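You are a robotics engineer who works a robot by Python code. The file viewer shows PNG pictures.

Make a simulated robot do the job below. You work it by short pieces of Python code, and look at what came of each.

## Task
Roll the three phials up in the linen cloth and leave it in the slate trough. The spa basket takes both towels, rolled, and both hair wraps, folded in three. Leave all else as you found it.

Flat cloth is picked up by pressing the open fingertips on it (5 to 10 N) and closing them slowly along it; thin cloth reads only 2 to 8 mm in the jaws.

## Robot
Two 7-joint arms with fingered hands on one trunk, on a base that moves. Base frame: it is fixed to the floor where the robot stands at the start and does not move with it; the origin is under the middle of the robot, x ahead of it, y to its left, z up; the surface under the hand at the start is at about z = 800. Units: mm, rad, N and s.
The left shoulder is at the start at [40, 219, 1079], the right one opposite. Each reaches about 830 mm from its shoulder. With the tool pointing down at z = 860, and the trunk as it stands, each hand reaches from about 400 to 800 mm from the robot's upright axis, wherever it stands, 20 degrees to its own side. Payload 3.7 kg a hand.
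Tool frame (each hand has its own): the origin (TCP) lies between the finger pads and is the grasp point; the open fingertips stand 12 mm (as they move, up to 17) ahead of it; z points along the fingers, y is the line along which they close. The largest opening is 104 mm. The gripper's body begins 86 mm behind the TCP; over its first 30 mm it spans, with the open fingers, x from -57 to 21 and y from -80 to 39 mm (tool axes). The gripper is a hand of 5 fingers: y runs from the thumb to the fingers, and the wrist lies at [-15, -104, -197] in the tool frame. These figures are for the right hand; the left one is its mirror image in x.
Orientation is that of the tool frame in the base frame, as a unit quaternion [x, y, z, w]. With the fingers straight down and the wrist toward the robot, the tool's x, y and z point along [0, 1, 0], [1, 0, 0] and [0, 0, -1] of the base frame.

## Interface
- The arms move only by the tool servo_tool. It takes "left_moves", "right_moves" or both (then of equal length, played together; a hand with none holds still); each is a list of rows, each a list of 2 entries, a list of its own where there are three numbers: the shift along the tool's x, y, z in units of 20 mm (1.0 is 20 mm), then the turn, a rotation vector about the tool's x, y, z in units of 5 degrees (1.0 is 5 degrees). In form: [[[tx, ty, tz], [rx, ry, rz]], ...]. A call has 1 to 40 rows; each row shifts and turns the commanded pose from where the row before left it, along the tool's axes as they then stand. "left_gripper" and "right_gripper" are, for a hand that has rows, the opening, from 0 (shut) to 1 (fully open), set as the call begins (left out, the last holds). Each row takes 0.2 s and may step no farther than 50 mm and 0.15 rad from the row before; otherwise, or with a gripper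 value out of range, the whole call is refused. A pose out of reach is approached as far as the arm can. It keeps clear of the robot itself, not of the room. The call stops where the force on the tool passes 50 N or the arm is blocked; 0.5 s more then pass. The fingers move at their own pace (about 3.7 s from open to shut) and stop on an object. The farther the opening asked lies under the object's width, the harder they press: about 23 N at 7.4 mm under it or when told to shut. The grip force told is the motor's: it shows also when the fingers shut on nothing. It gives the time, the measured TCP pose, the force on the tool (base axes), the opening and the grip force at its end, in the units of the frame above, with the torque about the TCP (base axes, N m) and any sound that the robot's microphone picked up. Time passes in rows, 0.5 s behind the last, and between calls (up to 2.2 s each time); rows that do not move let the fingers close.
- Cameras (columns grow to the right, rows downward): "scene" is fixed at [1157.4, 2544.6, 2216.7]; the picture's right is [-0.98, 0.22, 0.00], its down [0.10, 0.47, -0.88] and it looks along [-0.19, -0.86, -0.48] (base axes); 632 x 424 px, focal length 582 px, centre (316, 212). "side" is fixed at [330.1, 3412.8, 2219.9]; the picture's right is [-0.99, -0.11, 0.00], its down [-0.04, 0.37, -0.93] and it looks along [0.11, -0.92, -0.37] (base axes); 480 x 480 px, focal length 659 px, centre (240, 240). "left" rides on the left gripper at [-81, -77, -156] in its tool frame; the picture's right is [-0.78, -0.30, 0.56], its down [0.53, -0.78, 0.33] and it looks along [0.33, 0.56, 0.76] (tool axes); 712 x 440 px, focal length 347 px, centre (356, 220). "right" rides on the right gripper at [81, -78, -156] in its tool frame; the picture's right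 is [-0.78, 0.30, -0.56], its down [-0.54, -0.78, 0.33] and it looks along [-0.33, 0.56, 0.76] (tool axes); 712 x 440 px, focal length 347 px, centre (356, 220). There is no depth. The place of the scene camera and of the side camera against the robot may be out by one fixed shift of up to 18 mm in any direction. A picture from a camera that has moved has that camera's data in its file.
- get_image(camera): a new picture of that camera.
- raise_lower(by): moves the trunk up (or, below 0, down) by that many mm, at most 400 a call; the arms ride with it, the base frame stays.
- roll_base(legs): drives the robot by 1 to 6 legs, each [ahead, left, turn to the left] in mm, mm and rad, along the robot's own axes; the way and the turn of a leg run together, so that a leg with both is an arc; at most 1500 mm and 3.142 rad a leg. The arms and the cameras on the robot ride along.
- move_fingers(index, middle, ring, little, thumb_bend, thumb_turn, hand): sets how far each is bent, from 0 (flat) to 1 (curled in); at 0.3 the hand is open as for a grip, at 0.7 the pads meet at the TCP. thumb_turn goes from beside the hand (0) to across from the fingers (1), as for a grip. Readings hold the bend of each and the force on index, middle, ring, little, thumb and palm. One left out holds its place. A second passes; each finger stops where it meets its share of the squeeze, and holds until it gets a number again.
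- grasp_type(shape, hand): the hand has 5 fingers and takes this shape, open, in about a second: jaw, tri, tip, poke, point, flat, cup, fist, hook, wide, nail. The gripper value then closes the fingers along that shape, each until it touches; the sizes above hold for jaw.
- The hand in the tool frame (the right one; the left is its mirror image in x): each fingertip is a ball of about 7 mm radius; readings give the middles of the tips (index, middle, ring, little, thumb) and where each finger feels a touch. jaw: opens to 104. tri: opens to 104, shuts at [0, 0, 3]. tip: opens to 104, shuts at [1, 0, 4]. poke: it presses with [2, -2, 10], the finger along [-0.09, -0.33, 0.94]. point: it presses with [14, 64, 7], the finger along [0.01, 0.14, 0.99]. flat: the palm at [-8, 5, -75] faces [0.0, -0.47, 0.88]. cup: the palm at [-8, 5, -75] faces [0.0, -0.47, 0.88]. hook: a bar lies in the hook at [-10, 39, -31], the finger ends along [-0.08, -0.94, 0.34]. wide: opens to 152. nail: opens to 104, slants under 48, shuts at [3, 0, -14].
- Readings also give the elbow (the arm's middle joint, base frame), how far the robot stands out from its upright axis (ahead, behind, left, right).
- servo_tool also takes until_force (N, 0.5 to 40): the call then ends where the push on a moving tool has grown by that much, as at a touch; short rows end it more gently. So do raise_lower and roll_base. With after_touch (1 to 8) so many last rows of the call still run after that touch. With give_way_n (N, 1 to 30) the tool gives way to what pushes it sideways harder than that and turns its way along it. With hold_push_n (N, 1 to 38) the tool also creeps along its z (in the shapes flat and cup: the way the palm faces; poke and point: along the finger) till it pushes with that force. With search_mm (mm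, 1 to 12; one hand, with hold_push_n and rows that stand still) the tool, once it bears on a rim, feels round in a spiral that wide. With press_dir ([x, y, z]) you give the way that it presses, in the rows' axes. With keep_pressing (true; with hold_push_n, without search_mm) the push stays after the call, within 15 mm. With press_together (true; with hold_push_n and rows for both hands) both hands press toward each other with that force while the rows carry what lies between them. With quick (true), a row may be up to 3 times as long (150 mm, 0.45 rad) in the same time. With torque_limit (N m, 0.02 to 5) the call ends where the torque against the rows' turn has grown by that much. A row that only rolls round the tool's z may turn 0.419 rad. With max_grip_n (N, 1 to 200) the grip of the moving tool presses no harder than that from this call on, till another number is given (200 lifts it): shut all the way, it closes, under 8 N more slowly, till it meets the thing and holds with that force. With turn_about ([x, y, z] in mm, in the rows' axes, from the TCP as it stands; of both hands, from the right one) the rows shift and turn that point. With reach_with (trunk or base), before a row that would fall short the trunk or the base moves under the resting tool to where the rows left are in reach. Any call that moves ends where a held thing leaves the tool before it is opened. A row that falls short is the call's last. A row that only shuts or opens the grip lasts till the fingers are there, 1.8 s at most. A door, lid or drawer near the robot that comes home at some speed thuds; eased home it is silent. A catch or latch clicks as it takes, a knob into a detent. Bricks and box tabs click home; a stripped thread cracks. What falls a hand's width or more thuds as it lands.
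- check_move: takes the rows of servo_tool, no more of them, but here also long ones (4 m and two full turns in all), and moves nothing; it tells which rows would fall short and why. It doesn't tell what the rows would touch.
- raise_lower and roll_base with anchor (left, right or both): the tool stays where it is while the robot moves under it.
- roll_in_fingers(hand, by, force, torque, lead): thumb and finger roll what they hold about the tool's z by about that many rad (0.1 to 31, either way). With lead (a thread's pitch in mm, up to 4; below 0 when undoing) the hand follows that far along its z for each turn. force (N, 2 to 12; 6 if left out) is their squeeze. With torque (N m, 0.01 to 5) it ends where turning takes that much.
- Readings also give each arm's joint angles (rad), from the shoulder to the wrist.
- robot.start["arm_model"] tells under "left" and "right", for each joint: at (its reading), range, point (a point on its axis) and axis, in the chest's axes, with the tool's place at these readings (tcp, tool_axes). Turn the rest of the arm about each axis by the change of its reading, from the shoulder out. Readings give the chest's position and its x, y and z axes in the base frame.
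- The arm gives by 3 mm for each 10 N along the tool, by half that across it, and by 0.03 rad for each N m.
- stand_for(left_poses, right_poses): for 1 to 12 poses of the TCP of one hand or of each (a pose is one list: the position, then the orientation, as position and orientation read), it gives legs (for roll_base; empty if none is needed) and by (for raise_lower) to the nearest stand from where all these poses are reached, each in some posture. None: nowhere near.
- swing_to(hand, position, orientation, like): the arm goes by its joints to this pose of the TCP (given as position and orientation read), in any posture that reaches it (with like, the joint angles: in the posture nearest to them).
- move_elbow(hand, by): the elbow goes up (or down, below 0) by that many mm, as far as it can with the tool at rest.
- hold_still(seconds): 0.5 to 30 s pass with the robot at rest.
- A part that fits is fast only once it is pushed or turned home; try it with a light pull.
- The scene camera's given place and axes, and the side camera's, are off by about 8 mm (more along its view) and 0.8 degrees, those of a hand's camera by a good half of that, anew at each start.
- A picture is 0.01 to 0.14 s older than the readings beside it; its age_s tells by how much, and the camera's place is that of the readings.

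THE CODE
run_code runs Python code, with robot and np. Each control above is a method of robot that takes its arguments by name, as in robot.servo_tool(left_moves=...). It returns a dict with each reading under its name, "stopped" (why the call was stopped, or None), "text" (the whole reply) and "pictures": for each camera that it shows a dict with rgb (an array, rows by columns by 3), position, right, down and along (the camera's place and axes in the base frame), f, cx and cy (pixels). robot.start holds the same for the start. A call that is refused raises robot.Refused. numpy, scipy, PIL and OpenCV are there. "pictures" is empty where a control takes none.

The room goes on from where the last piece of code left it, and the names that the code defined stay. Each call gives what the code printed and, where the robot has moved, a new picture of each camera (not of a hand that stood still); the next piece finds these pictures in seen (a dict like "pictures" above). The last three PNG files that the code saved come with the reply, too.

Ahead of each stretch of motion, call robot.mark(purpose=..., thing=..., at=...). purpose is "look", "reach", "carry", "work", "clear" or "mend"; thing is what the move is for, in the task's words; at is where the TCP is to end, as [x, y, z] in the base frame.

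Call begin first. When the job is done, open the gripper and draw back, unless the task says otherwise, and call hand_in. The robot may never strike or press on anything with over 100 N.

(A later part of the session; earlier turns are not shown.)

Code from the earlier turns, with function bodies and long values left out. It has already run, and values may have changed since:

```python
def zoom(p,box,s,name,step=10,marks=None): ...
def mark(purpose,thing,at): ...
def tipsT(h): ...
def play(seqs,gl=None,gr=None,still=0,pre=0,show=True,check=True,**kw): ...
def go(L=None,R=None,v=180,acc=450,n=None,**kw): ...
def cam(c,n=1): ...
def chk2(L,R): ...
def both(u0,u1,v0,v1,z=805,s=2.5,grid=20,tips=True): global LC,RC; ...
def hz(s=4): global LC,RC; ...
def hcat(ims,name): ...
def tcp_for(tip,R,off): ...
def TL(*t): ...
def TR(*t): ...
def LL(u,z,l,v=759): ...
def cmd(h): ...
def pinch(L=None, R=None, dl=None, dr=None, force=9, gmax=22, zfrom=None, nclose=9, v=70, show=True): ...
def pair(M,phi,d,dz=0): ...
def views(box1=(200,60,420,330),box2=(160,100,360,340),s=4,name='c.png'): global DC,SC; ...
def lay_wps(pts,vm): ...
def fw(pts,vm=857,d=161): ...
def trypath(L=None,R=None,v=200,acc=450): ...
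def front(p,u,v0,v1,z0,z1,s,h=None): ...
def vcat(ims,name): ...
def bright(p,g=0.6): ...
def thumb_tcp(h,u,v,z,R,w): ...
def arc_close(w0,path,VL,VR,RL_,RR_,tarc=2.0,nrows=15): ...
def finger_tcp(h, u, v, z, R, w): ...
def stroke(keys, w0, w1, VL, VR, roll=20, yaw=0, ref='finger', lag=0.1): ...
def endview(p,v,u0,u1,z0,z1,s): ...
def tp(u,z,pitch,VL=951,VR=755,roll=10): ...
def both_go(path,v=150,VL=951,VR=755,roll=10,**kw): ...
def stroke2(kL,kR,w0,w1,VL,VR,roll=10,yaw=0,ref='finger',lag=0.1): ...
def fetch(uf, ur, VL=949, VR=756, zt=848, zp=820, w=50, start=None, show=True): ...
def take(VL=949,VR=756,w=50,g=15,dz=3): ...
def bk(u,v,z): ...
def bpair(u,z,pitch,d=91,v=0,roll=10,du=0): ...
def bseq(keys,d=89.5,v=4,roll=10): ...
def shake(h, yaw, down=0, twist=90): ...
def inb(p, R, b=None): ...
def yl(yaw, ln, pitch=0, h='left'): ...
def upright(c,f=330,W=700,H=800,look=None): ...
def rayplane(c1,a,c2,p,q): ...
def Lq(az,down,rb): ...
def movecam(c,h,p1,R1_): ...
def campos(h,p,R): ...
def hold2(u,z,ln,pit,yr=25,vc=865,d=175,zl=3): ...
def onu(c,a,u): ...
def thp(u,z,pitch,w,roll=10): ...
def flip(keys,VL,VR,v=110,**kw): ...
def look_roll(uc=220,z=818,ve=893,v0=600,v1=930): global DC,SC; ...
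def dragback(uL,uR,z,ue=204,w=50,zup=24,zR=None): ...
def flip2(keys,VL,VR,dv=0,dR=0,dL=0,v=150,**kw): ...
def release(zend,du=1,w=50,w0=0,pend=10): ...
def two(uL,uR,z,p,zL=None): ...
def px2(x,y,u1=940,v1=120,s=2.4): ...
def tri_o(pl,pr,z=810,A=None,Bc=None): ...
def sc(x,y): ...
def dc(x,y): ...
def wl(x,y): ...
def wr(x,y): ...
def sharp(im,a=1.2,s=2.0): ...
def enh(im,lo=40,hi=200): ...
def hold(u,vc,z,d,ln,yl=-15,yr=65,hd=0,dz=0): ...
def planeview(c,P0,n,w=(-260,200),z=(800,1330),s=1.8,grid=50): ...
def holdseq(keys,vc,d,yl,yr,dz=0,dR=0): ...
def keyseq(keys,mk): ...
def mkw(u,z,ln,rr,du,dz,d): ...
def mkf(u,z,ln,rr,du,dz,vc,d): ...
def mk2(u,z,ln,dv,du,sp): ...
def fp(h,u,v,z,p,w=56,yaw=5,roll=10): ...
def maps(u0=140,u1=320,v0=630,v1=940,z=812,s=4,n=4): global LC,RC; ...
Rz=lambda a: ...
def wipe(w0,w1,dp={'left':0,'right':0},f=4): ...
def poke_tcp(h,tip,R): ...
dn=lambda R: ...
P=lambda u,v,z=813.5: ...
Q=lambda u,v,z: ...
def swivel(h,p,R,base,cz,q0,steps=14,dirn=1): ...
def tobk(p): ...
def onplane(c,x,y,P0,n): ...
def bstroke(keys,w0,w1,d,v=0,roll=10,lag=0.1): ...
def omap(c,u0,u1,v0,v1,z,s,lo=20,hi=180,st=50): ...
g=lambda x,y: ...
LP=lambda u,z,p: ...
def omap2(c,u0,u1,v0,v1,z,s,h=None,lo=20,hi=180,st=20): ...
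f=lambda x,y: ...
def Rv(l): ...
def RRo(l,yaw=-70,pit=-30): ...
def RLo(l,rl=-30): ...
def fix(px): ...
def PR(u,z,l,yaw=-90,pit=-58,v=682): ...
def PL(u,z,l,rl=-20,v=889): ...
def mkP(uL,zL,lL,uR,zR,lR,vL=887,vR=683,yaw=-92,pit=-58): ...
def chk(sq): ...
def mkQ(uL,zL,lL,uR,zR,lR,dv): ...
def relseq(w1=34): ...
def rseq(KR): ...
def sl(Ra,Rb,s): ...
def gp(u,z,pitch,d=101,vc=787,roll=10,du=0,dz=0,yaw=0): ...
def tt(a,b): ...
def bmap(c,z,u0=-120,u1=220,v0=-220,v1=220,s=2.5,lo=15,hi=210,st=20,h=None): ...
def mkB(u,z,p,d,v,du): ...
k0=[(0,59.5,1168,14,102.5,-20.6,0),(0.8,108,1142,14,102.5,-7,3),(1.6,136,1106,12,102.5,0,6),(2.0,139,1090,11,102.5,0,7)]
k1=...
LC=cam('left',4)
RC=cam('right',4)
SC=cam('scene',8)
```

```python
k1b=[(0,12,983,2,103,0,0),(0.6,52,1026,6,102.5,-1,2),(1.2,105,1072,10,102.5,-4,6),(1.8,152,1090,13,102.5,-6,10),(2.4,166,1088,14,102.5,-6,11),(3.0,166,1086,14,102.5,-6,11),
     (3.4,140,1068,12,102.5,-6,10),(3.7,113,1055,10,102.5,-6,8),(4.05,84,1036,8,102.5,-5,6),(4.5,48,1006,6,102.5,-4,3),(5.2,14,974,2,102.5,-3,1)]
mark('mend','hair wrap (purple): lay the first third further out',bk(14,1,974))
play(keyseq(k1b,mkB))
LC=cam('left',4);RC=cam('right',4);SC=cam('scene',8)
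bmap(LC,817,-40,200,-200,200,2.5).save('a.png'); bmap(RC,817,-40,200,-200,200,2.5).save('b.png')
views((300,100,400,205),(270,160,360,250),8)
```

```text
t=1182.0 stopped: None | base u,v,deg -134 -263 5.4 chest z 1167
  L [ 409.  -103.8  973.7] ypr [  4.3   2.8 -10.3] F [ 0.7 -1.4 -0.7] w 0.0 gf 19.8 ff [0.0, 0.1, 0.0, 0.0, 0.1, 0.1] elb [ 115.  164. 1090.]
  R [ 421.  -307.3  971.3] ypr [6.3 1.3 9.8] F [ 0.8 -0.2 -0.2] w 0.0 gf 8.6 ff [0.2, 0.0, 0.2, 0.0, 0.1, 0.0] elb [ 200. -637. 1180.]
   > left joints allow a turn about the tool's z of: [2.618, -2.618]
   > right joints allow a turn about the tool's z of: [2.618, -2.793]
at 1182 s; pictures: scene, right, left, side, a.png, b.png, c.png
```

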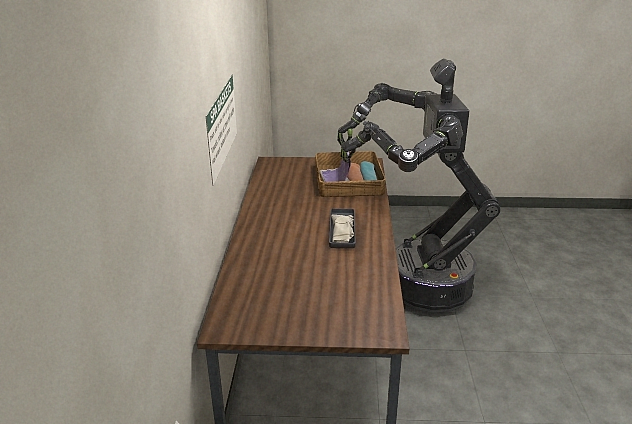

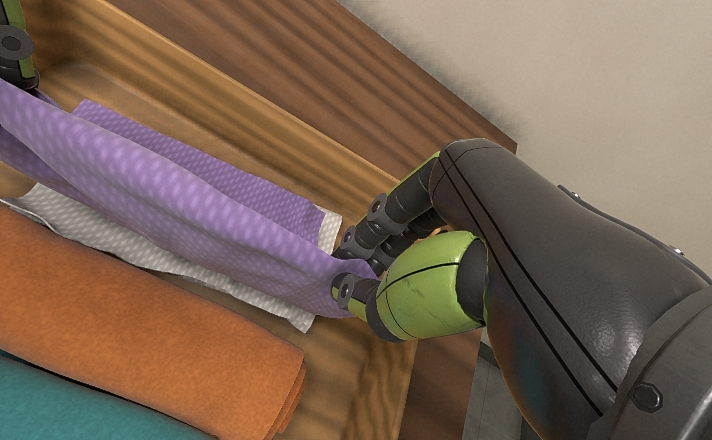

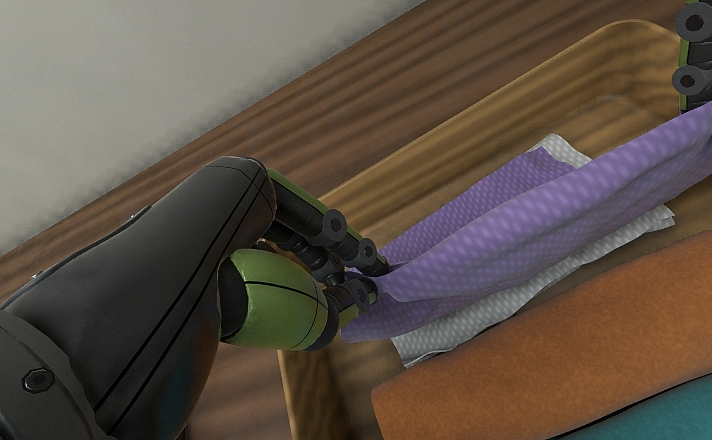

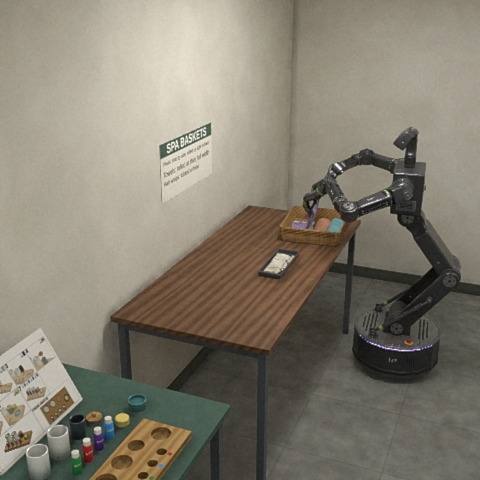

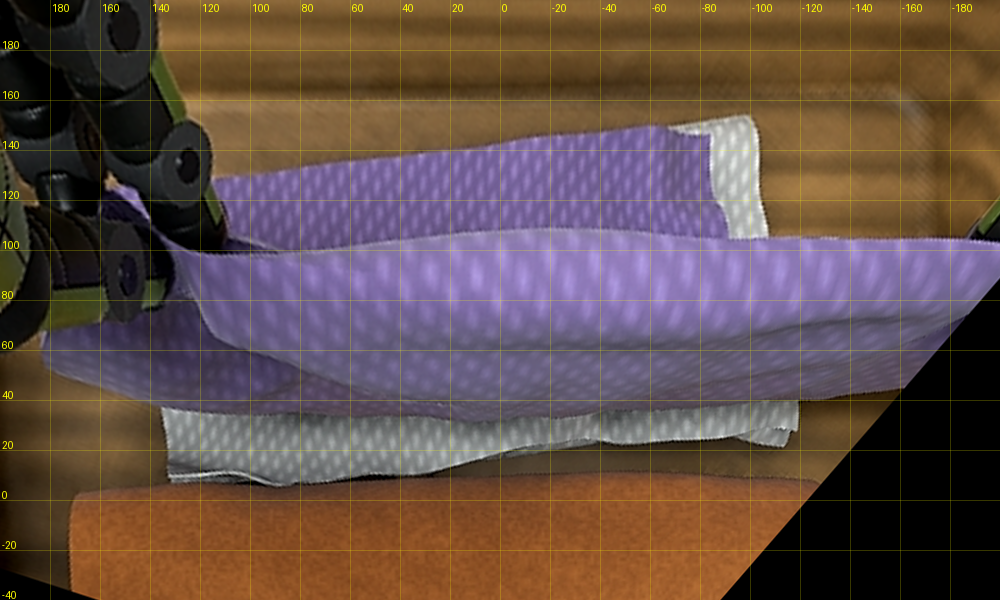

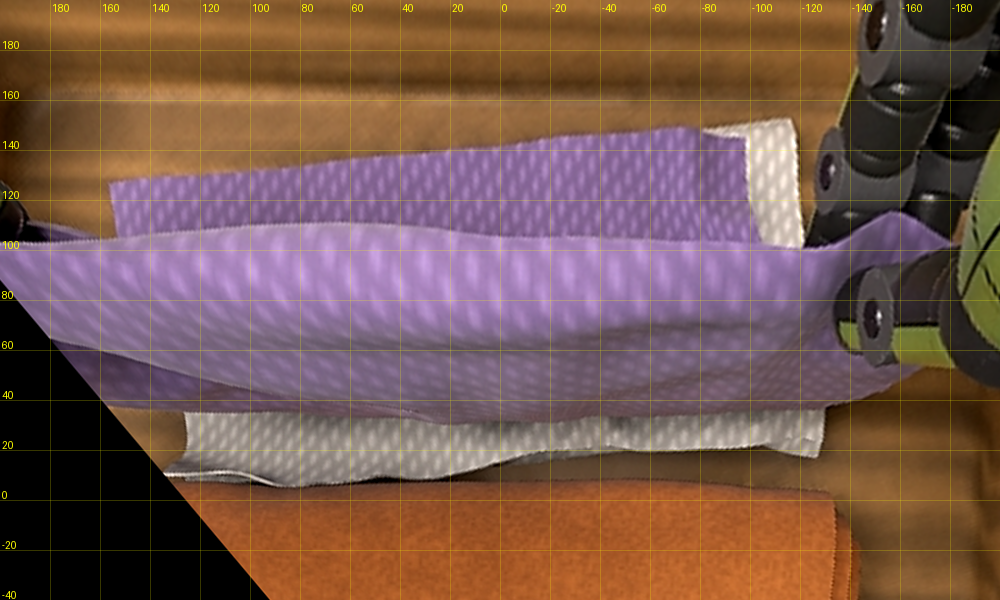

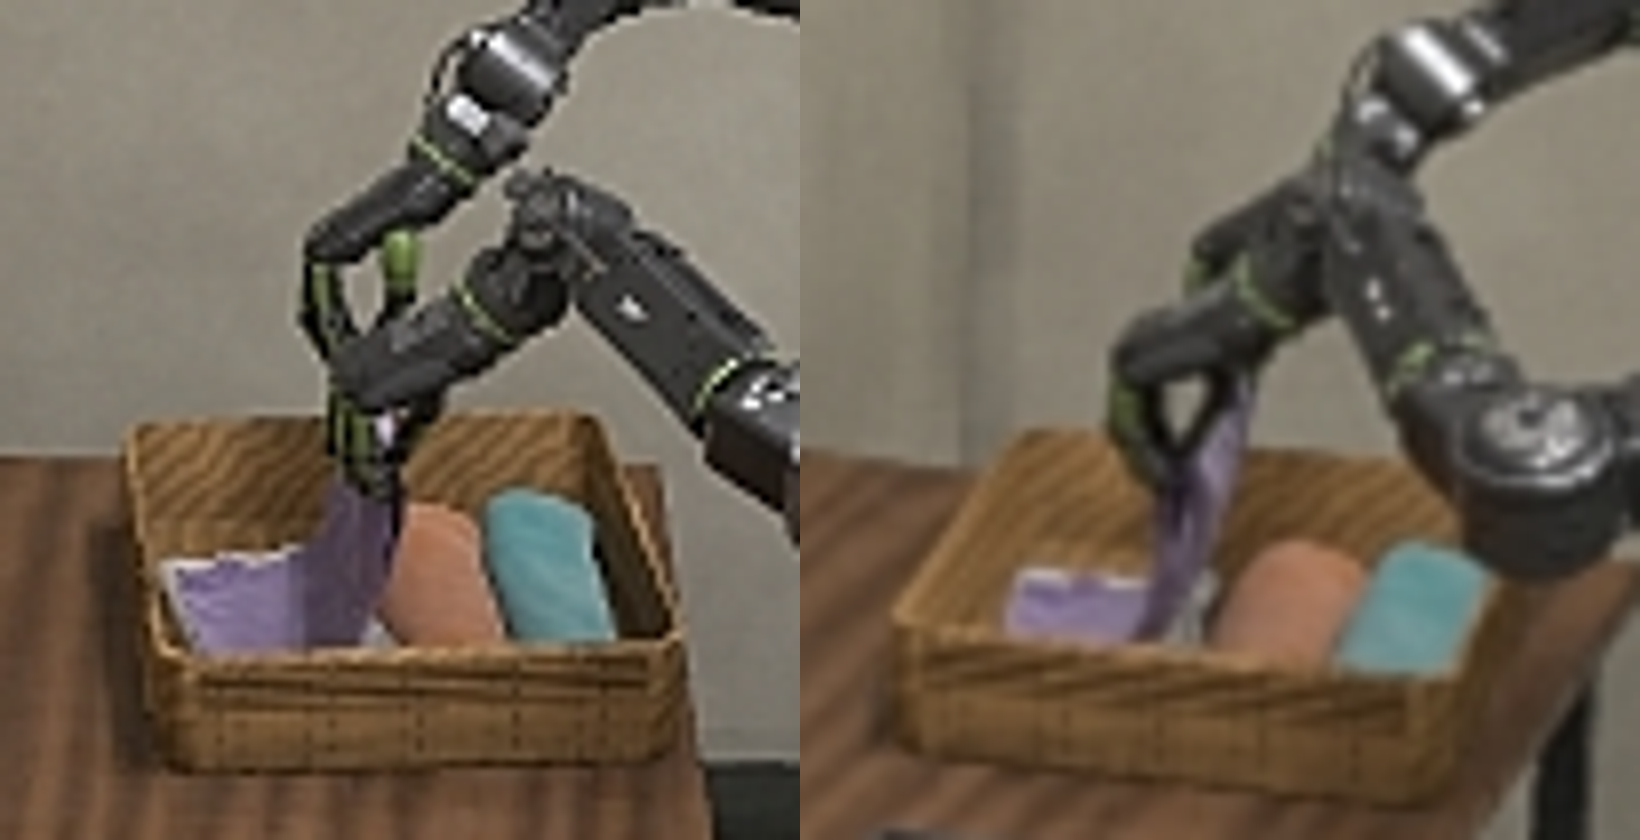

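```python
k2=[(0,14,974,2,102.5,-3,1),(0.6,-7,956,-7,102.5,2,-3),(1.0,-6,941,-12,102.5,5,-5),(1.4,15,934,-12,102.5,8,-6),(1.8,45,923,-9,102.5,10,-6),(2.6,80,897,-2,103,13,-6)]
mark('work','hair wrap (purple): lay the second fold',bk(80,17,897))
play(keyseq(k2,mkB))
LC=cam('left',4);RC=cam('right',4);SC=cam('scene',8)
bmap(LC,822,-40,200,-200,200,2.5).save('a.png'); bmap(RC,822,-40,200,-200,200,2.5).save('b.png')
views((300,110,400,205),(270,170,360,250),9)
```

```text
t=1185.6 stopped: None | base u,v,deg -134 -263 5.4 chest z 1168
  L [468.  -80.8 898. ] ypr [  4.5  -1.  -10. ] F [ 0.6 -1.5 -0.8] w 0.0 gf 19.3 ff [0.1, 0.0, 0.1, 0.0, 0.0, 0.0] elb [ 128.  137. 1068.]
  R [ 489.9 -283.5  893. ] ypr [ 6.2 -2.4  9.7] F [ 0.4 -0.2  0.2] w 0.0 gf 8.4 ff [0.1, 0.0, 0.1, 0.0, 0.1, 0.0] elb [ 226. -577. 1141.]
   > left joints allow a turn about the tool's z of: [1.571, -1.745]
   > right joints allow a turn about the tool's z of: [1.396, -1.396]
at 1187 s; pictures: scene, right, left, side, a.png, b.png, c.png
```

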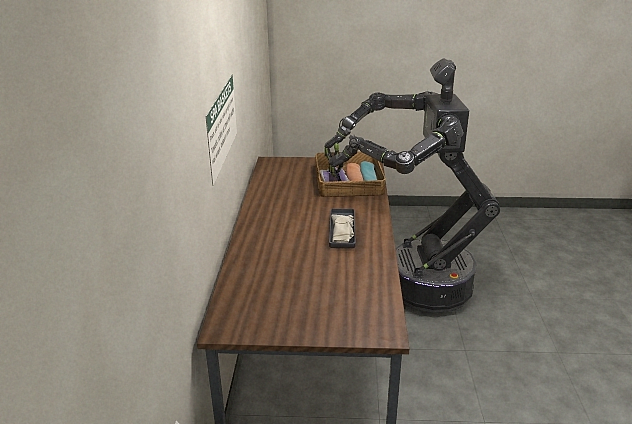

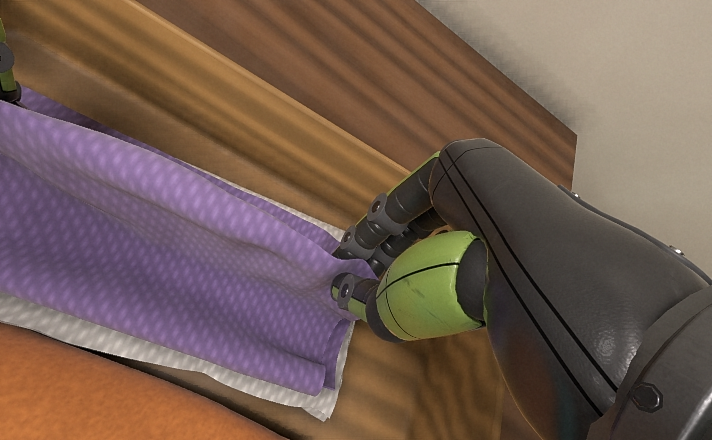

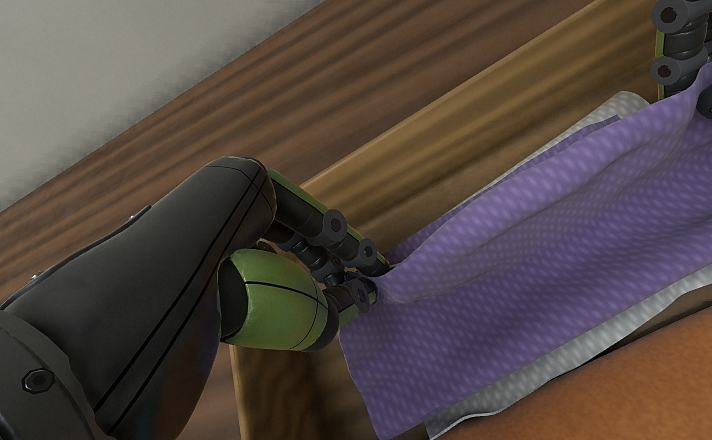

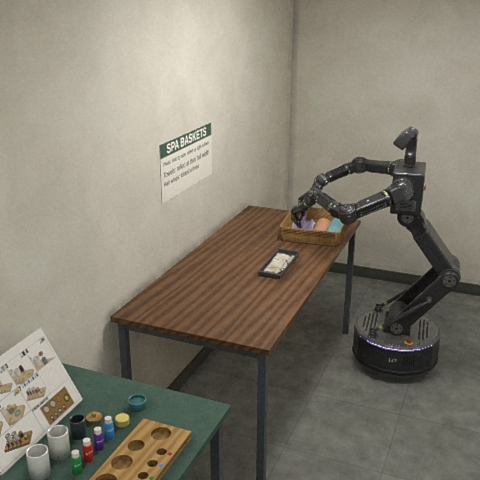

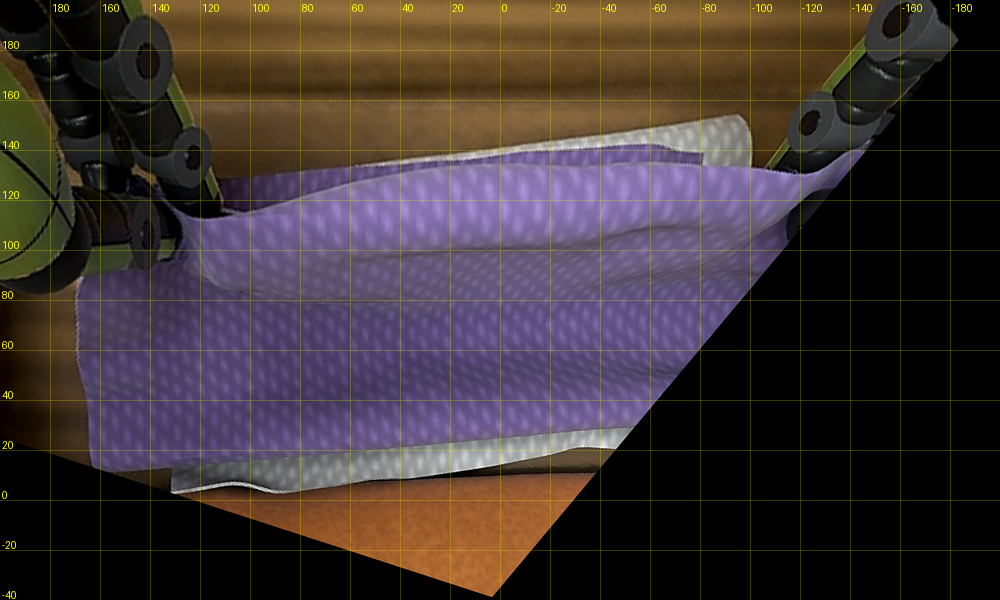

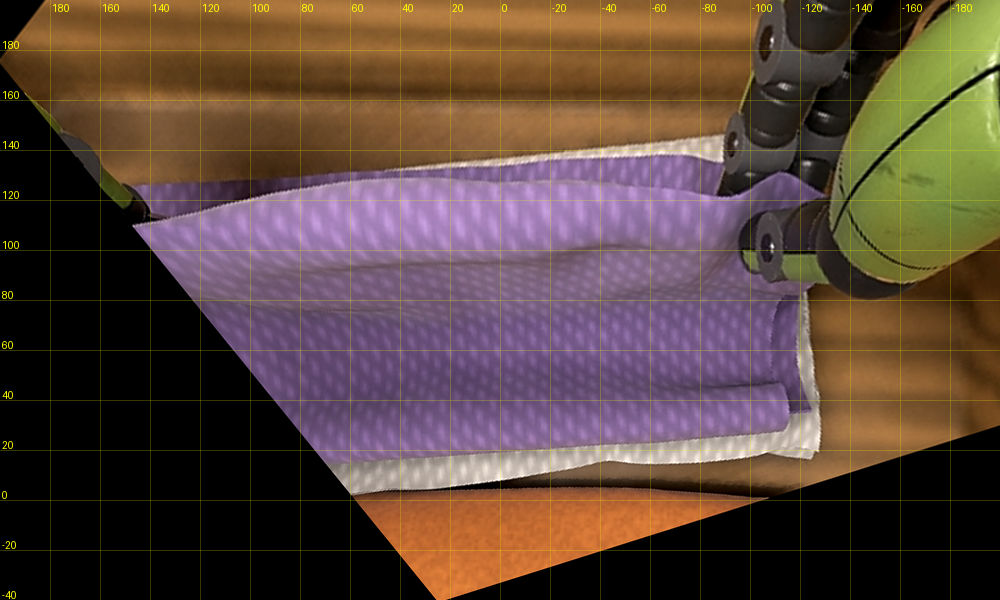

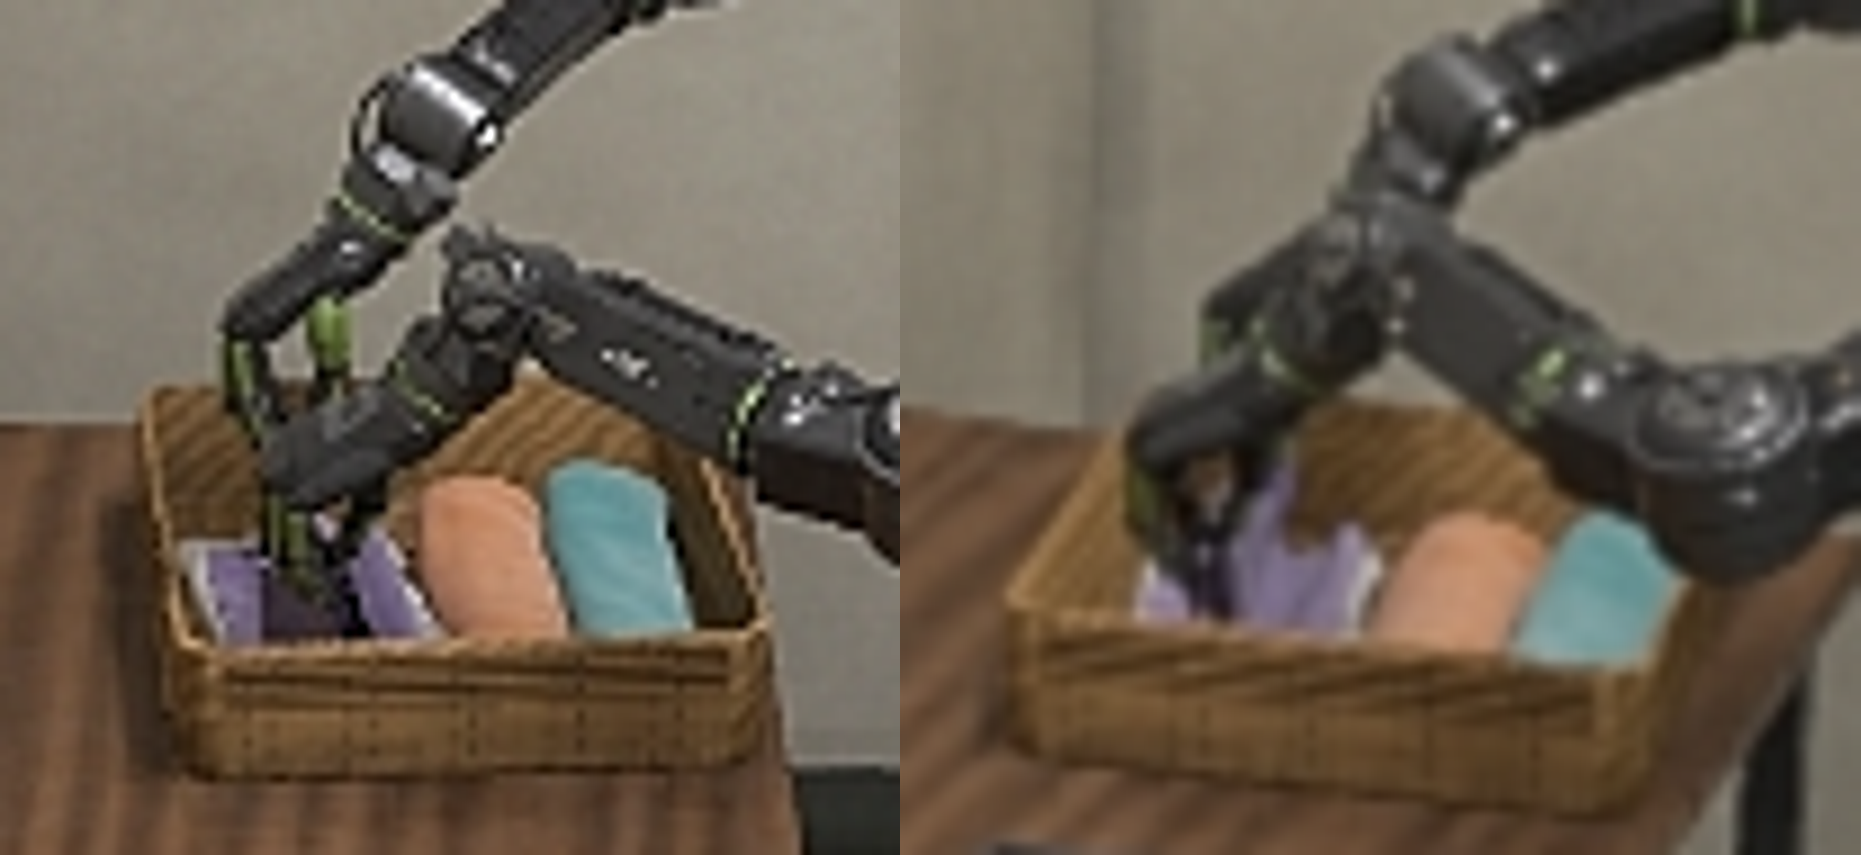

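```python
k3=[(0,80,897,-2,103,13,-6),(0.7,104,870,5,103,14,-5),(1.6,121,842,13,103,14,-4)]
mark('work','hair wrap (purple): lay the second fold',bk(121,18,842))
play(keyseq(k3,mkB))
LC=cam('left',4);RC=cam('right',4);SC=cam('scene',8)
zoom(LC,(200,100,712,440),2,'a.png',step=0); zoom(RC,(0,100,512,440),2,'b.png',step=0)
views((300,110,400,205),(270,170,360,250),9)
for h in('left','right'): print([tobk(t).round() for t in tipsT(h)])
```

```text
t=1189.3 stopped: None | base u,v,deg -134 -263 5.4 chest z 1167
  L [510.5 -76.2 842.9] ypr [ 4.2 13.9 -9.8] F [ 0.7 -1.1 -0.5] w 0.0 gf 20.3 ff [0.0, 0.0, 0.0, 0.1, 0.0, 0.0] elb [ 116.  127. 1027.]
  R [ 530.3 -279.   838.9] ypr [ 6.7 12.5  9.8] F [ 0.2 -0.5  0.3] w 0.0 gf 8.6 ff [0.0, 0.0, 0.1, 0.0, 0.0, 0.0] elb [ 222. -568. 1093.]
   > left joints allow a turn about the tool's z of: [0.524, -1.745]
   > right joints allow a turn about the tool's z of: [1.571, -0.524]
[array([128., 105., 842.]), array([129., 129., 838.]), array([125., 148., 839.]), array([125., 162., 848.]), array([120., 117., 841.])]
[array([131., -77., 836.]), array([130., -94., 836.]), array([ 125., -110.,  835.]), array([ 125., -129.,  844.]), array([120., -85., 836.])]
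at 1189 s; pictures: scene, right, left, side, a.png, b.png, c.png
```

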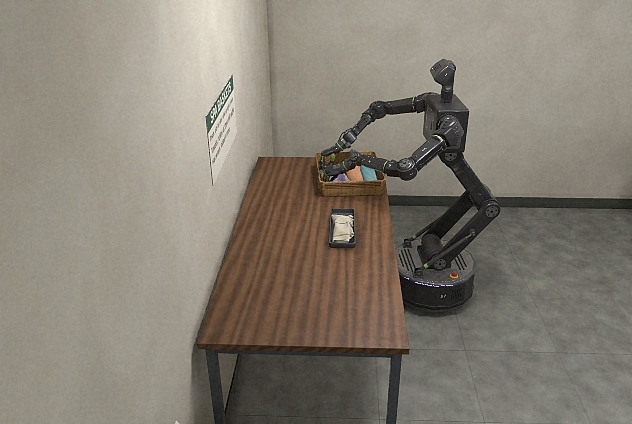

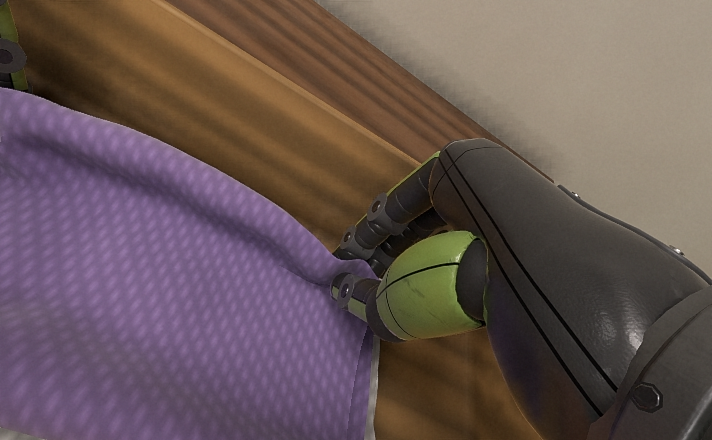

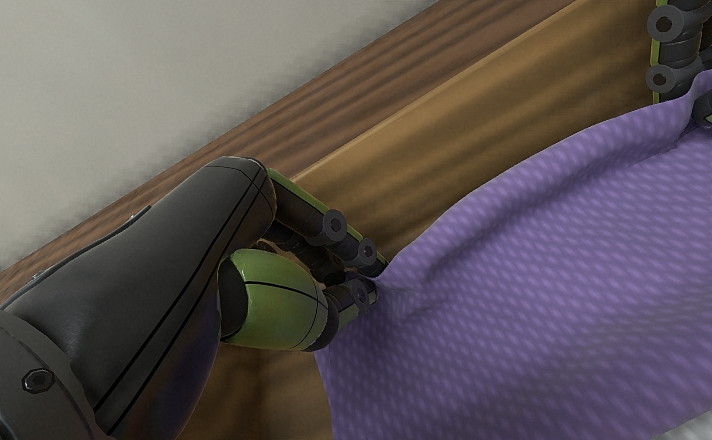

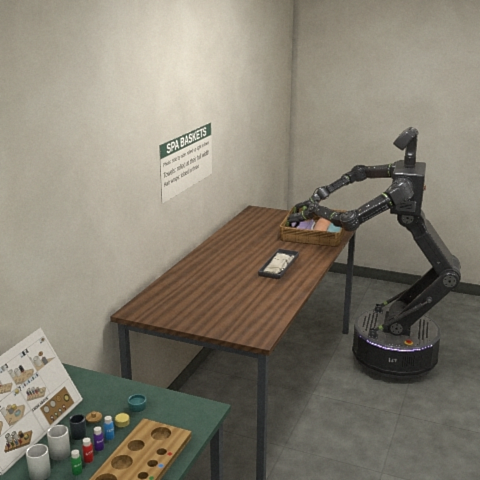

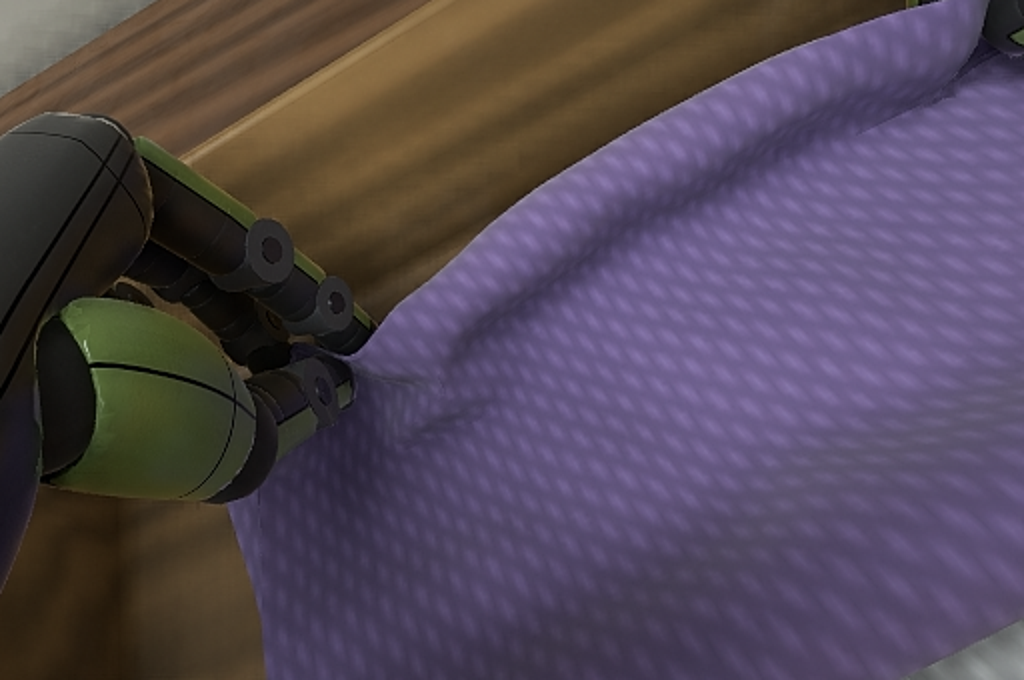

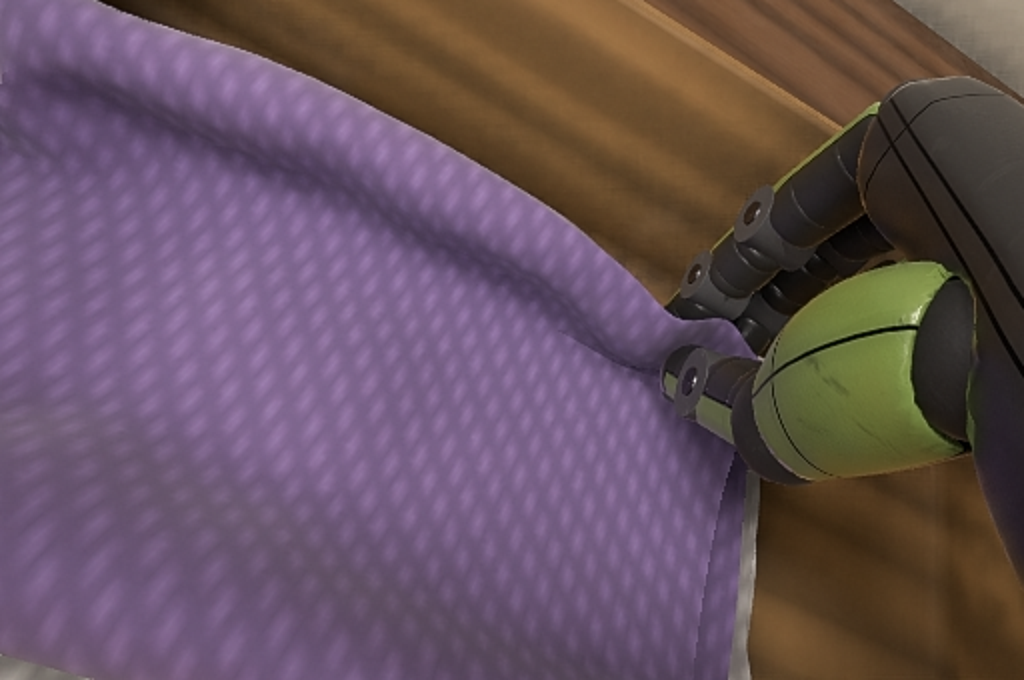

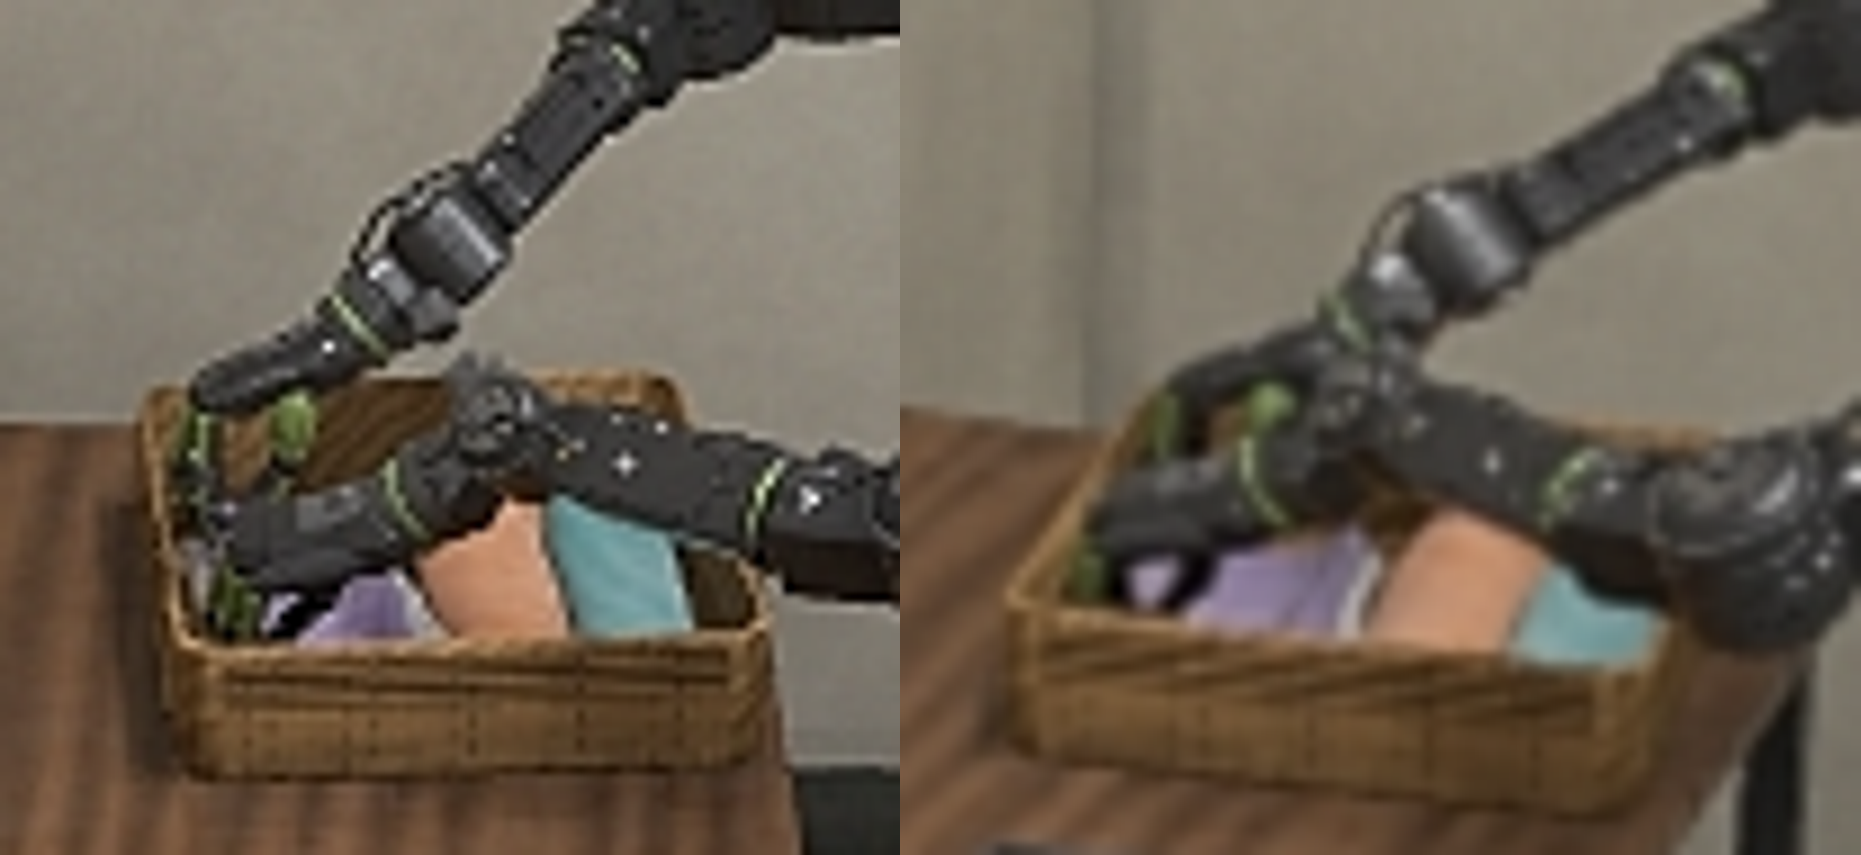

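```python
k4=[(0,121,842,13,103,14,-4),(0.6,120,842,16,103,14,-4),(1.0,119,844,19,103,14,-4),(1.6,118,858,20,103,14,-4),(2.2,114,890,18,103,14,-4)]
mark('clear','hair wrap (purple): let go',bk(114,18,890))
play(keyseq(k4,mkB),gl=22/104,gr=22/104)
LC=cam('left',4);RC=cam('right',4);SC=cam('scene',8)
bmap(LC,824,-40,200,-200,200,2.5).save('a.png'); bmap(RC,824,-40,200,-200,200,2.5).save('b.png')
views((300,110,400,205),(270,170,360,250),9)
```

```text
t=1191.9 stopped: None | base u,v,deg -134 -263 5.4 chest z 1168
  L [500.6 -75.9 889.6] ypr [  4.7  19.  -10.1] F [ 0.7 -1.4 -0.9] w 23.8 gf 0.0 ff [0.0, 0.0, 0.0, 0.1, 0.0, 0.0] elb [ 106.  146. 1036.]
  R [ 524.6 -280.8  887.1] ypr [ 6.5 17.5  9.7] F [ 0.3 -0.2 -0.1] w 21.8 gf 0.1 ff [0.0, 0.1, 0.0, 0.0, 0.0, 0.0] elb [ 218. -589. 1107.]
   > left joints allow a turn about the tool's z of: [0.524, -2.094]
   > right joints allow a turn about the tool's z of: [1.92, -0.873]
at 1192 s; pictures: scene, right, left, side, a.png, b.png, c.png
```

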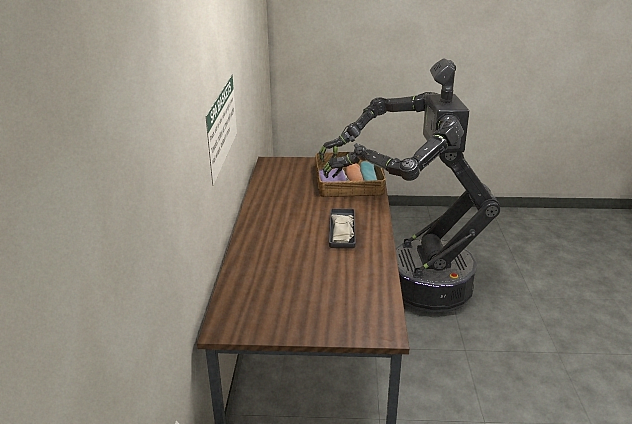

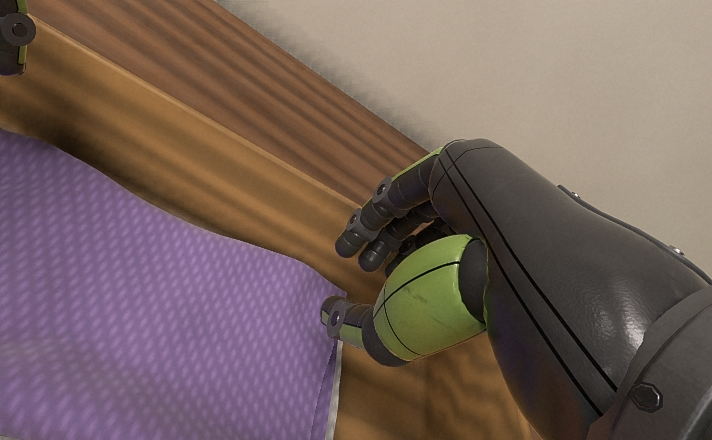

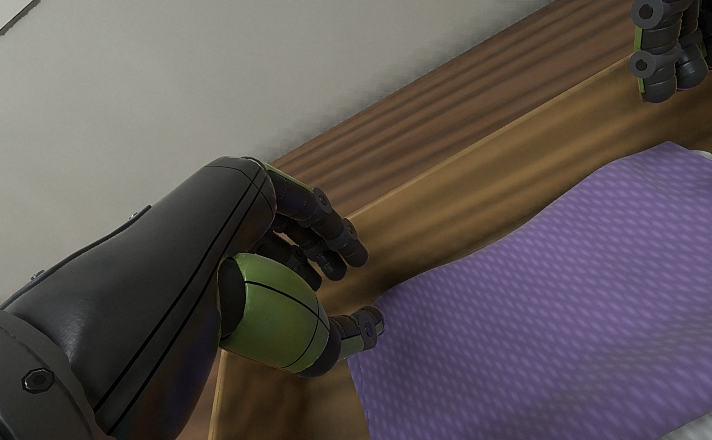

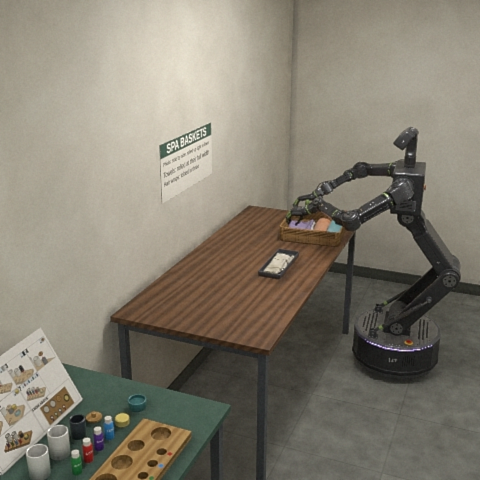

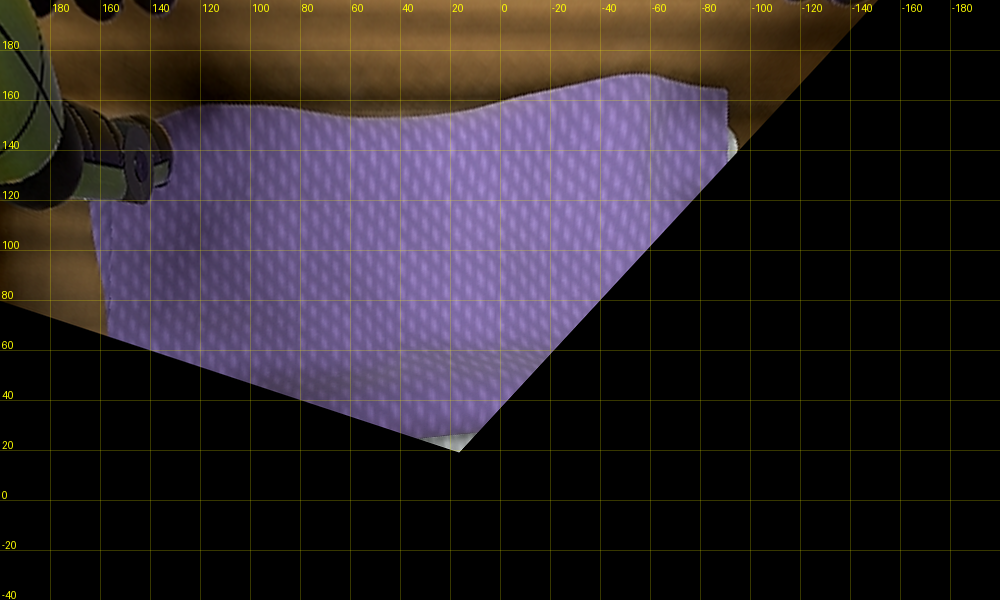

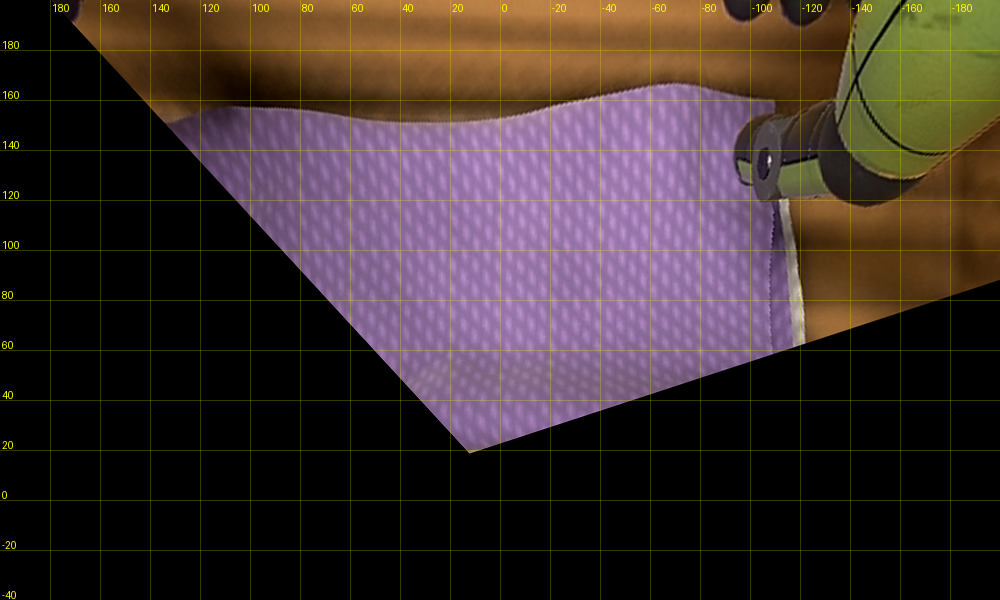

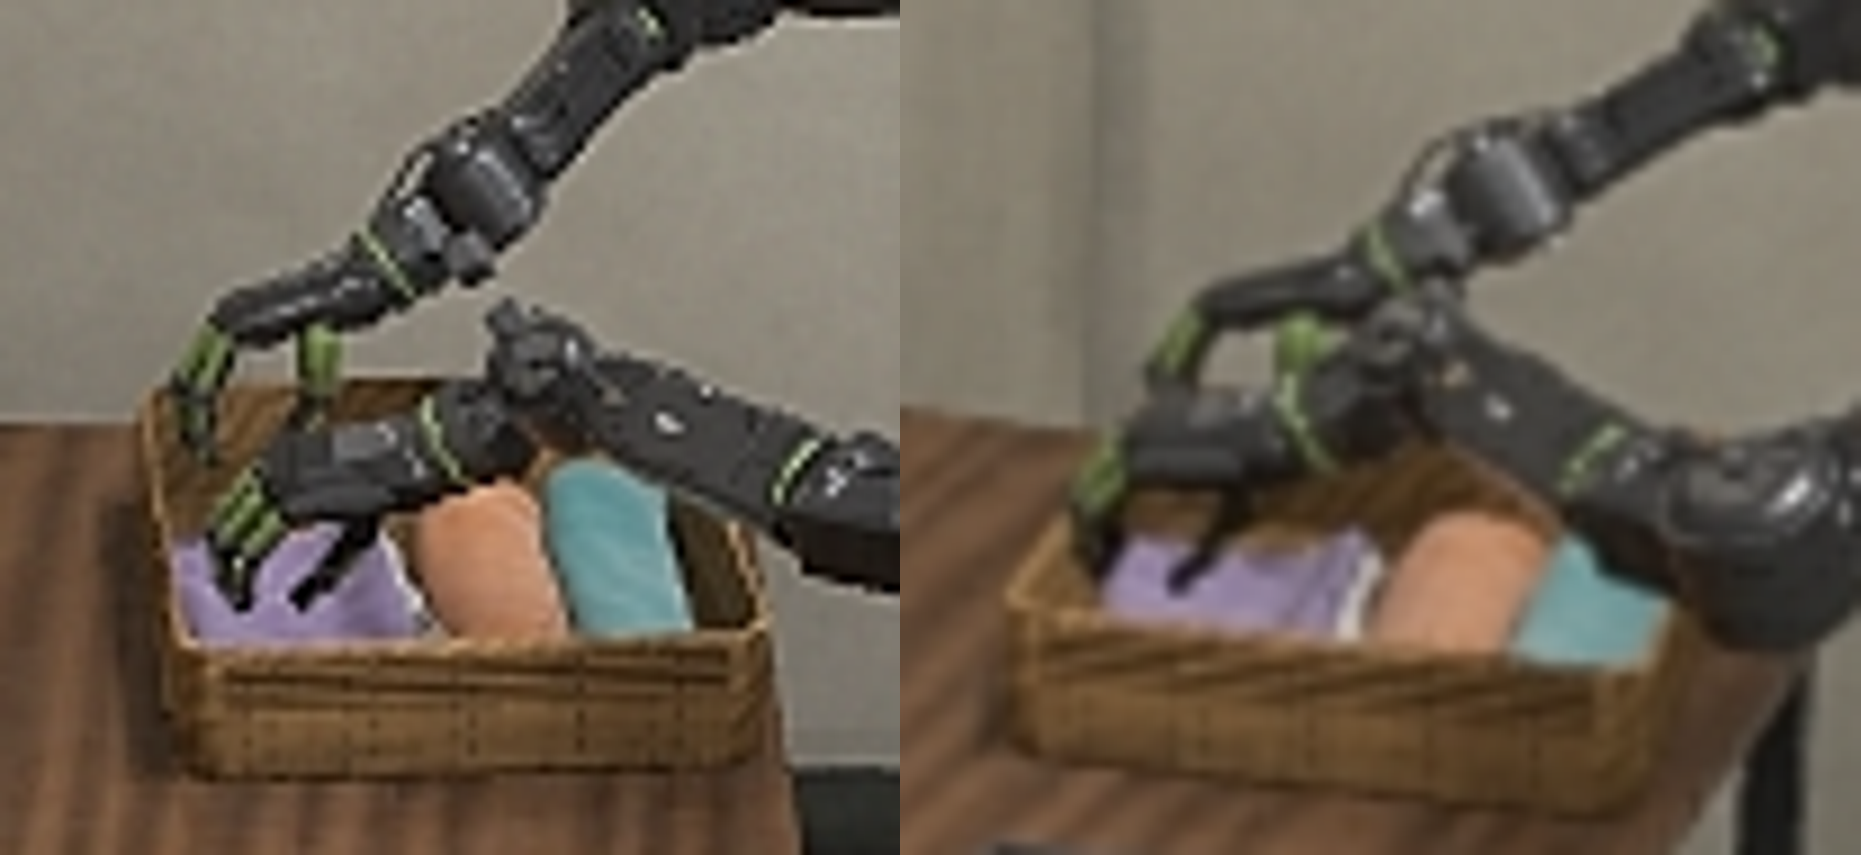

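```python
W=[bpair(100,960,14,d=112,v=12,du=-2),bpair(40,1040,6,d=135,v=6),bpair(-30,1085,2,d=150,v=0)]
print(trypath([w[0] for w in W],[w[1] for w in W]))
mark('clear','hands out of the basket',bk(-30,4,1085))
go(L=[w[0] for w in W],R=[w[1] for w in W],v=140,gl=0.8,gr=0.8)
LC=cam('left',4);RC=cam('right',4);SC=cam('scene',8)
bmap(LC,824,-180,200,-220,220,2.4).save('a.png'); bmap(RC,824,-180,200,-220,220,2.4).save('b.png')
views((300,110,400,205),(270,170,360,250),9)
```

```text
N=9 every row is in reach
t=1194.8 stopped: None | base u,v,deg -134 -263 5.4 chest z 1167
  L [ 357.7  -53.8 1083.3] ypr [  4.8   3.  -10. ] F [ 0.7 -1.2 -0.6] w 84.2 gf 0.1 ff [0.1, 0.0, 0.0, 0.0, 0.0, 0.0] elb [  87.  203. 1142.]
  R [ 384.6 -355.8 1082.9] ypr [6.2 1.7 9.7] F [ 0.6 -0.4  0. ] w 85.8 gf 0.2 ff [0.0, 0.0, 0.1, 0.0, 0.0, 0.0] elb [ 161. -682. 1229.]
   > left joints allow a turn about the tool's z of: [3.316, -2.618]
   > right joints allow a turn about the tool's z of: [2.618, -3.316]
at 1195 s; pictures: scene, right, left, side, a.png, b.png, c.png
```

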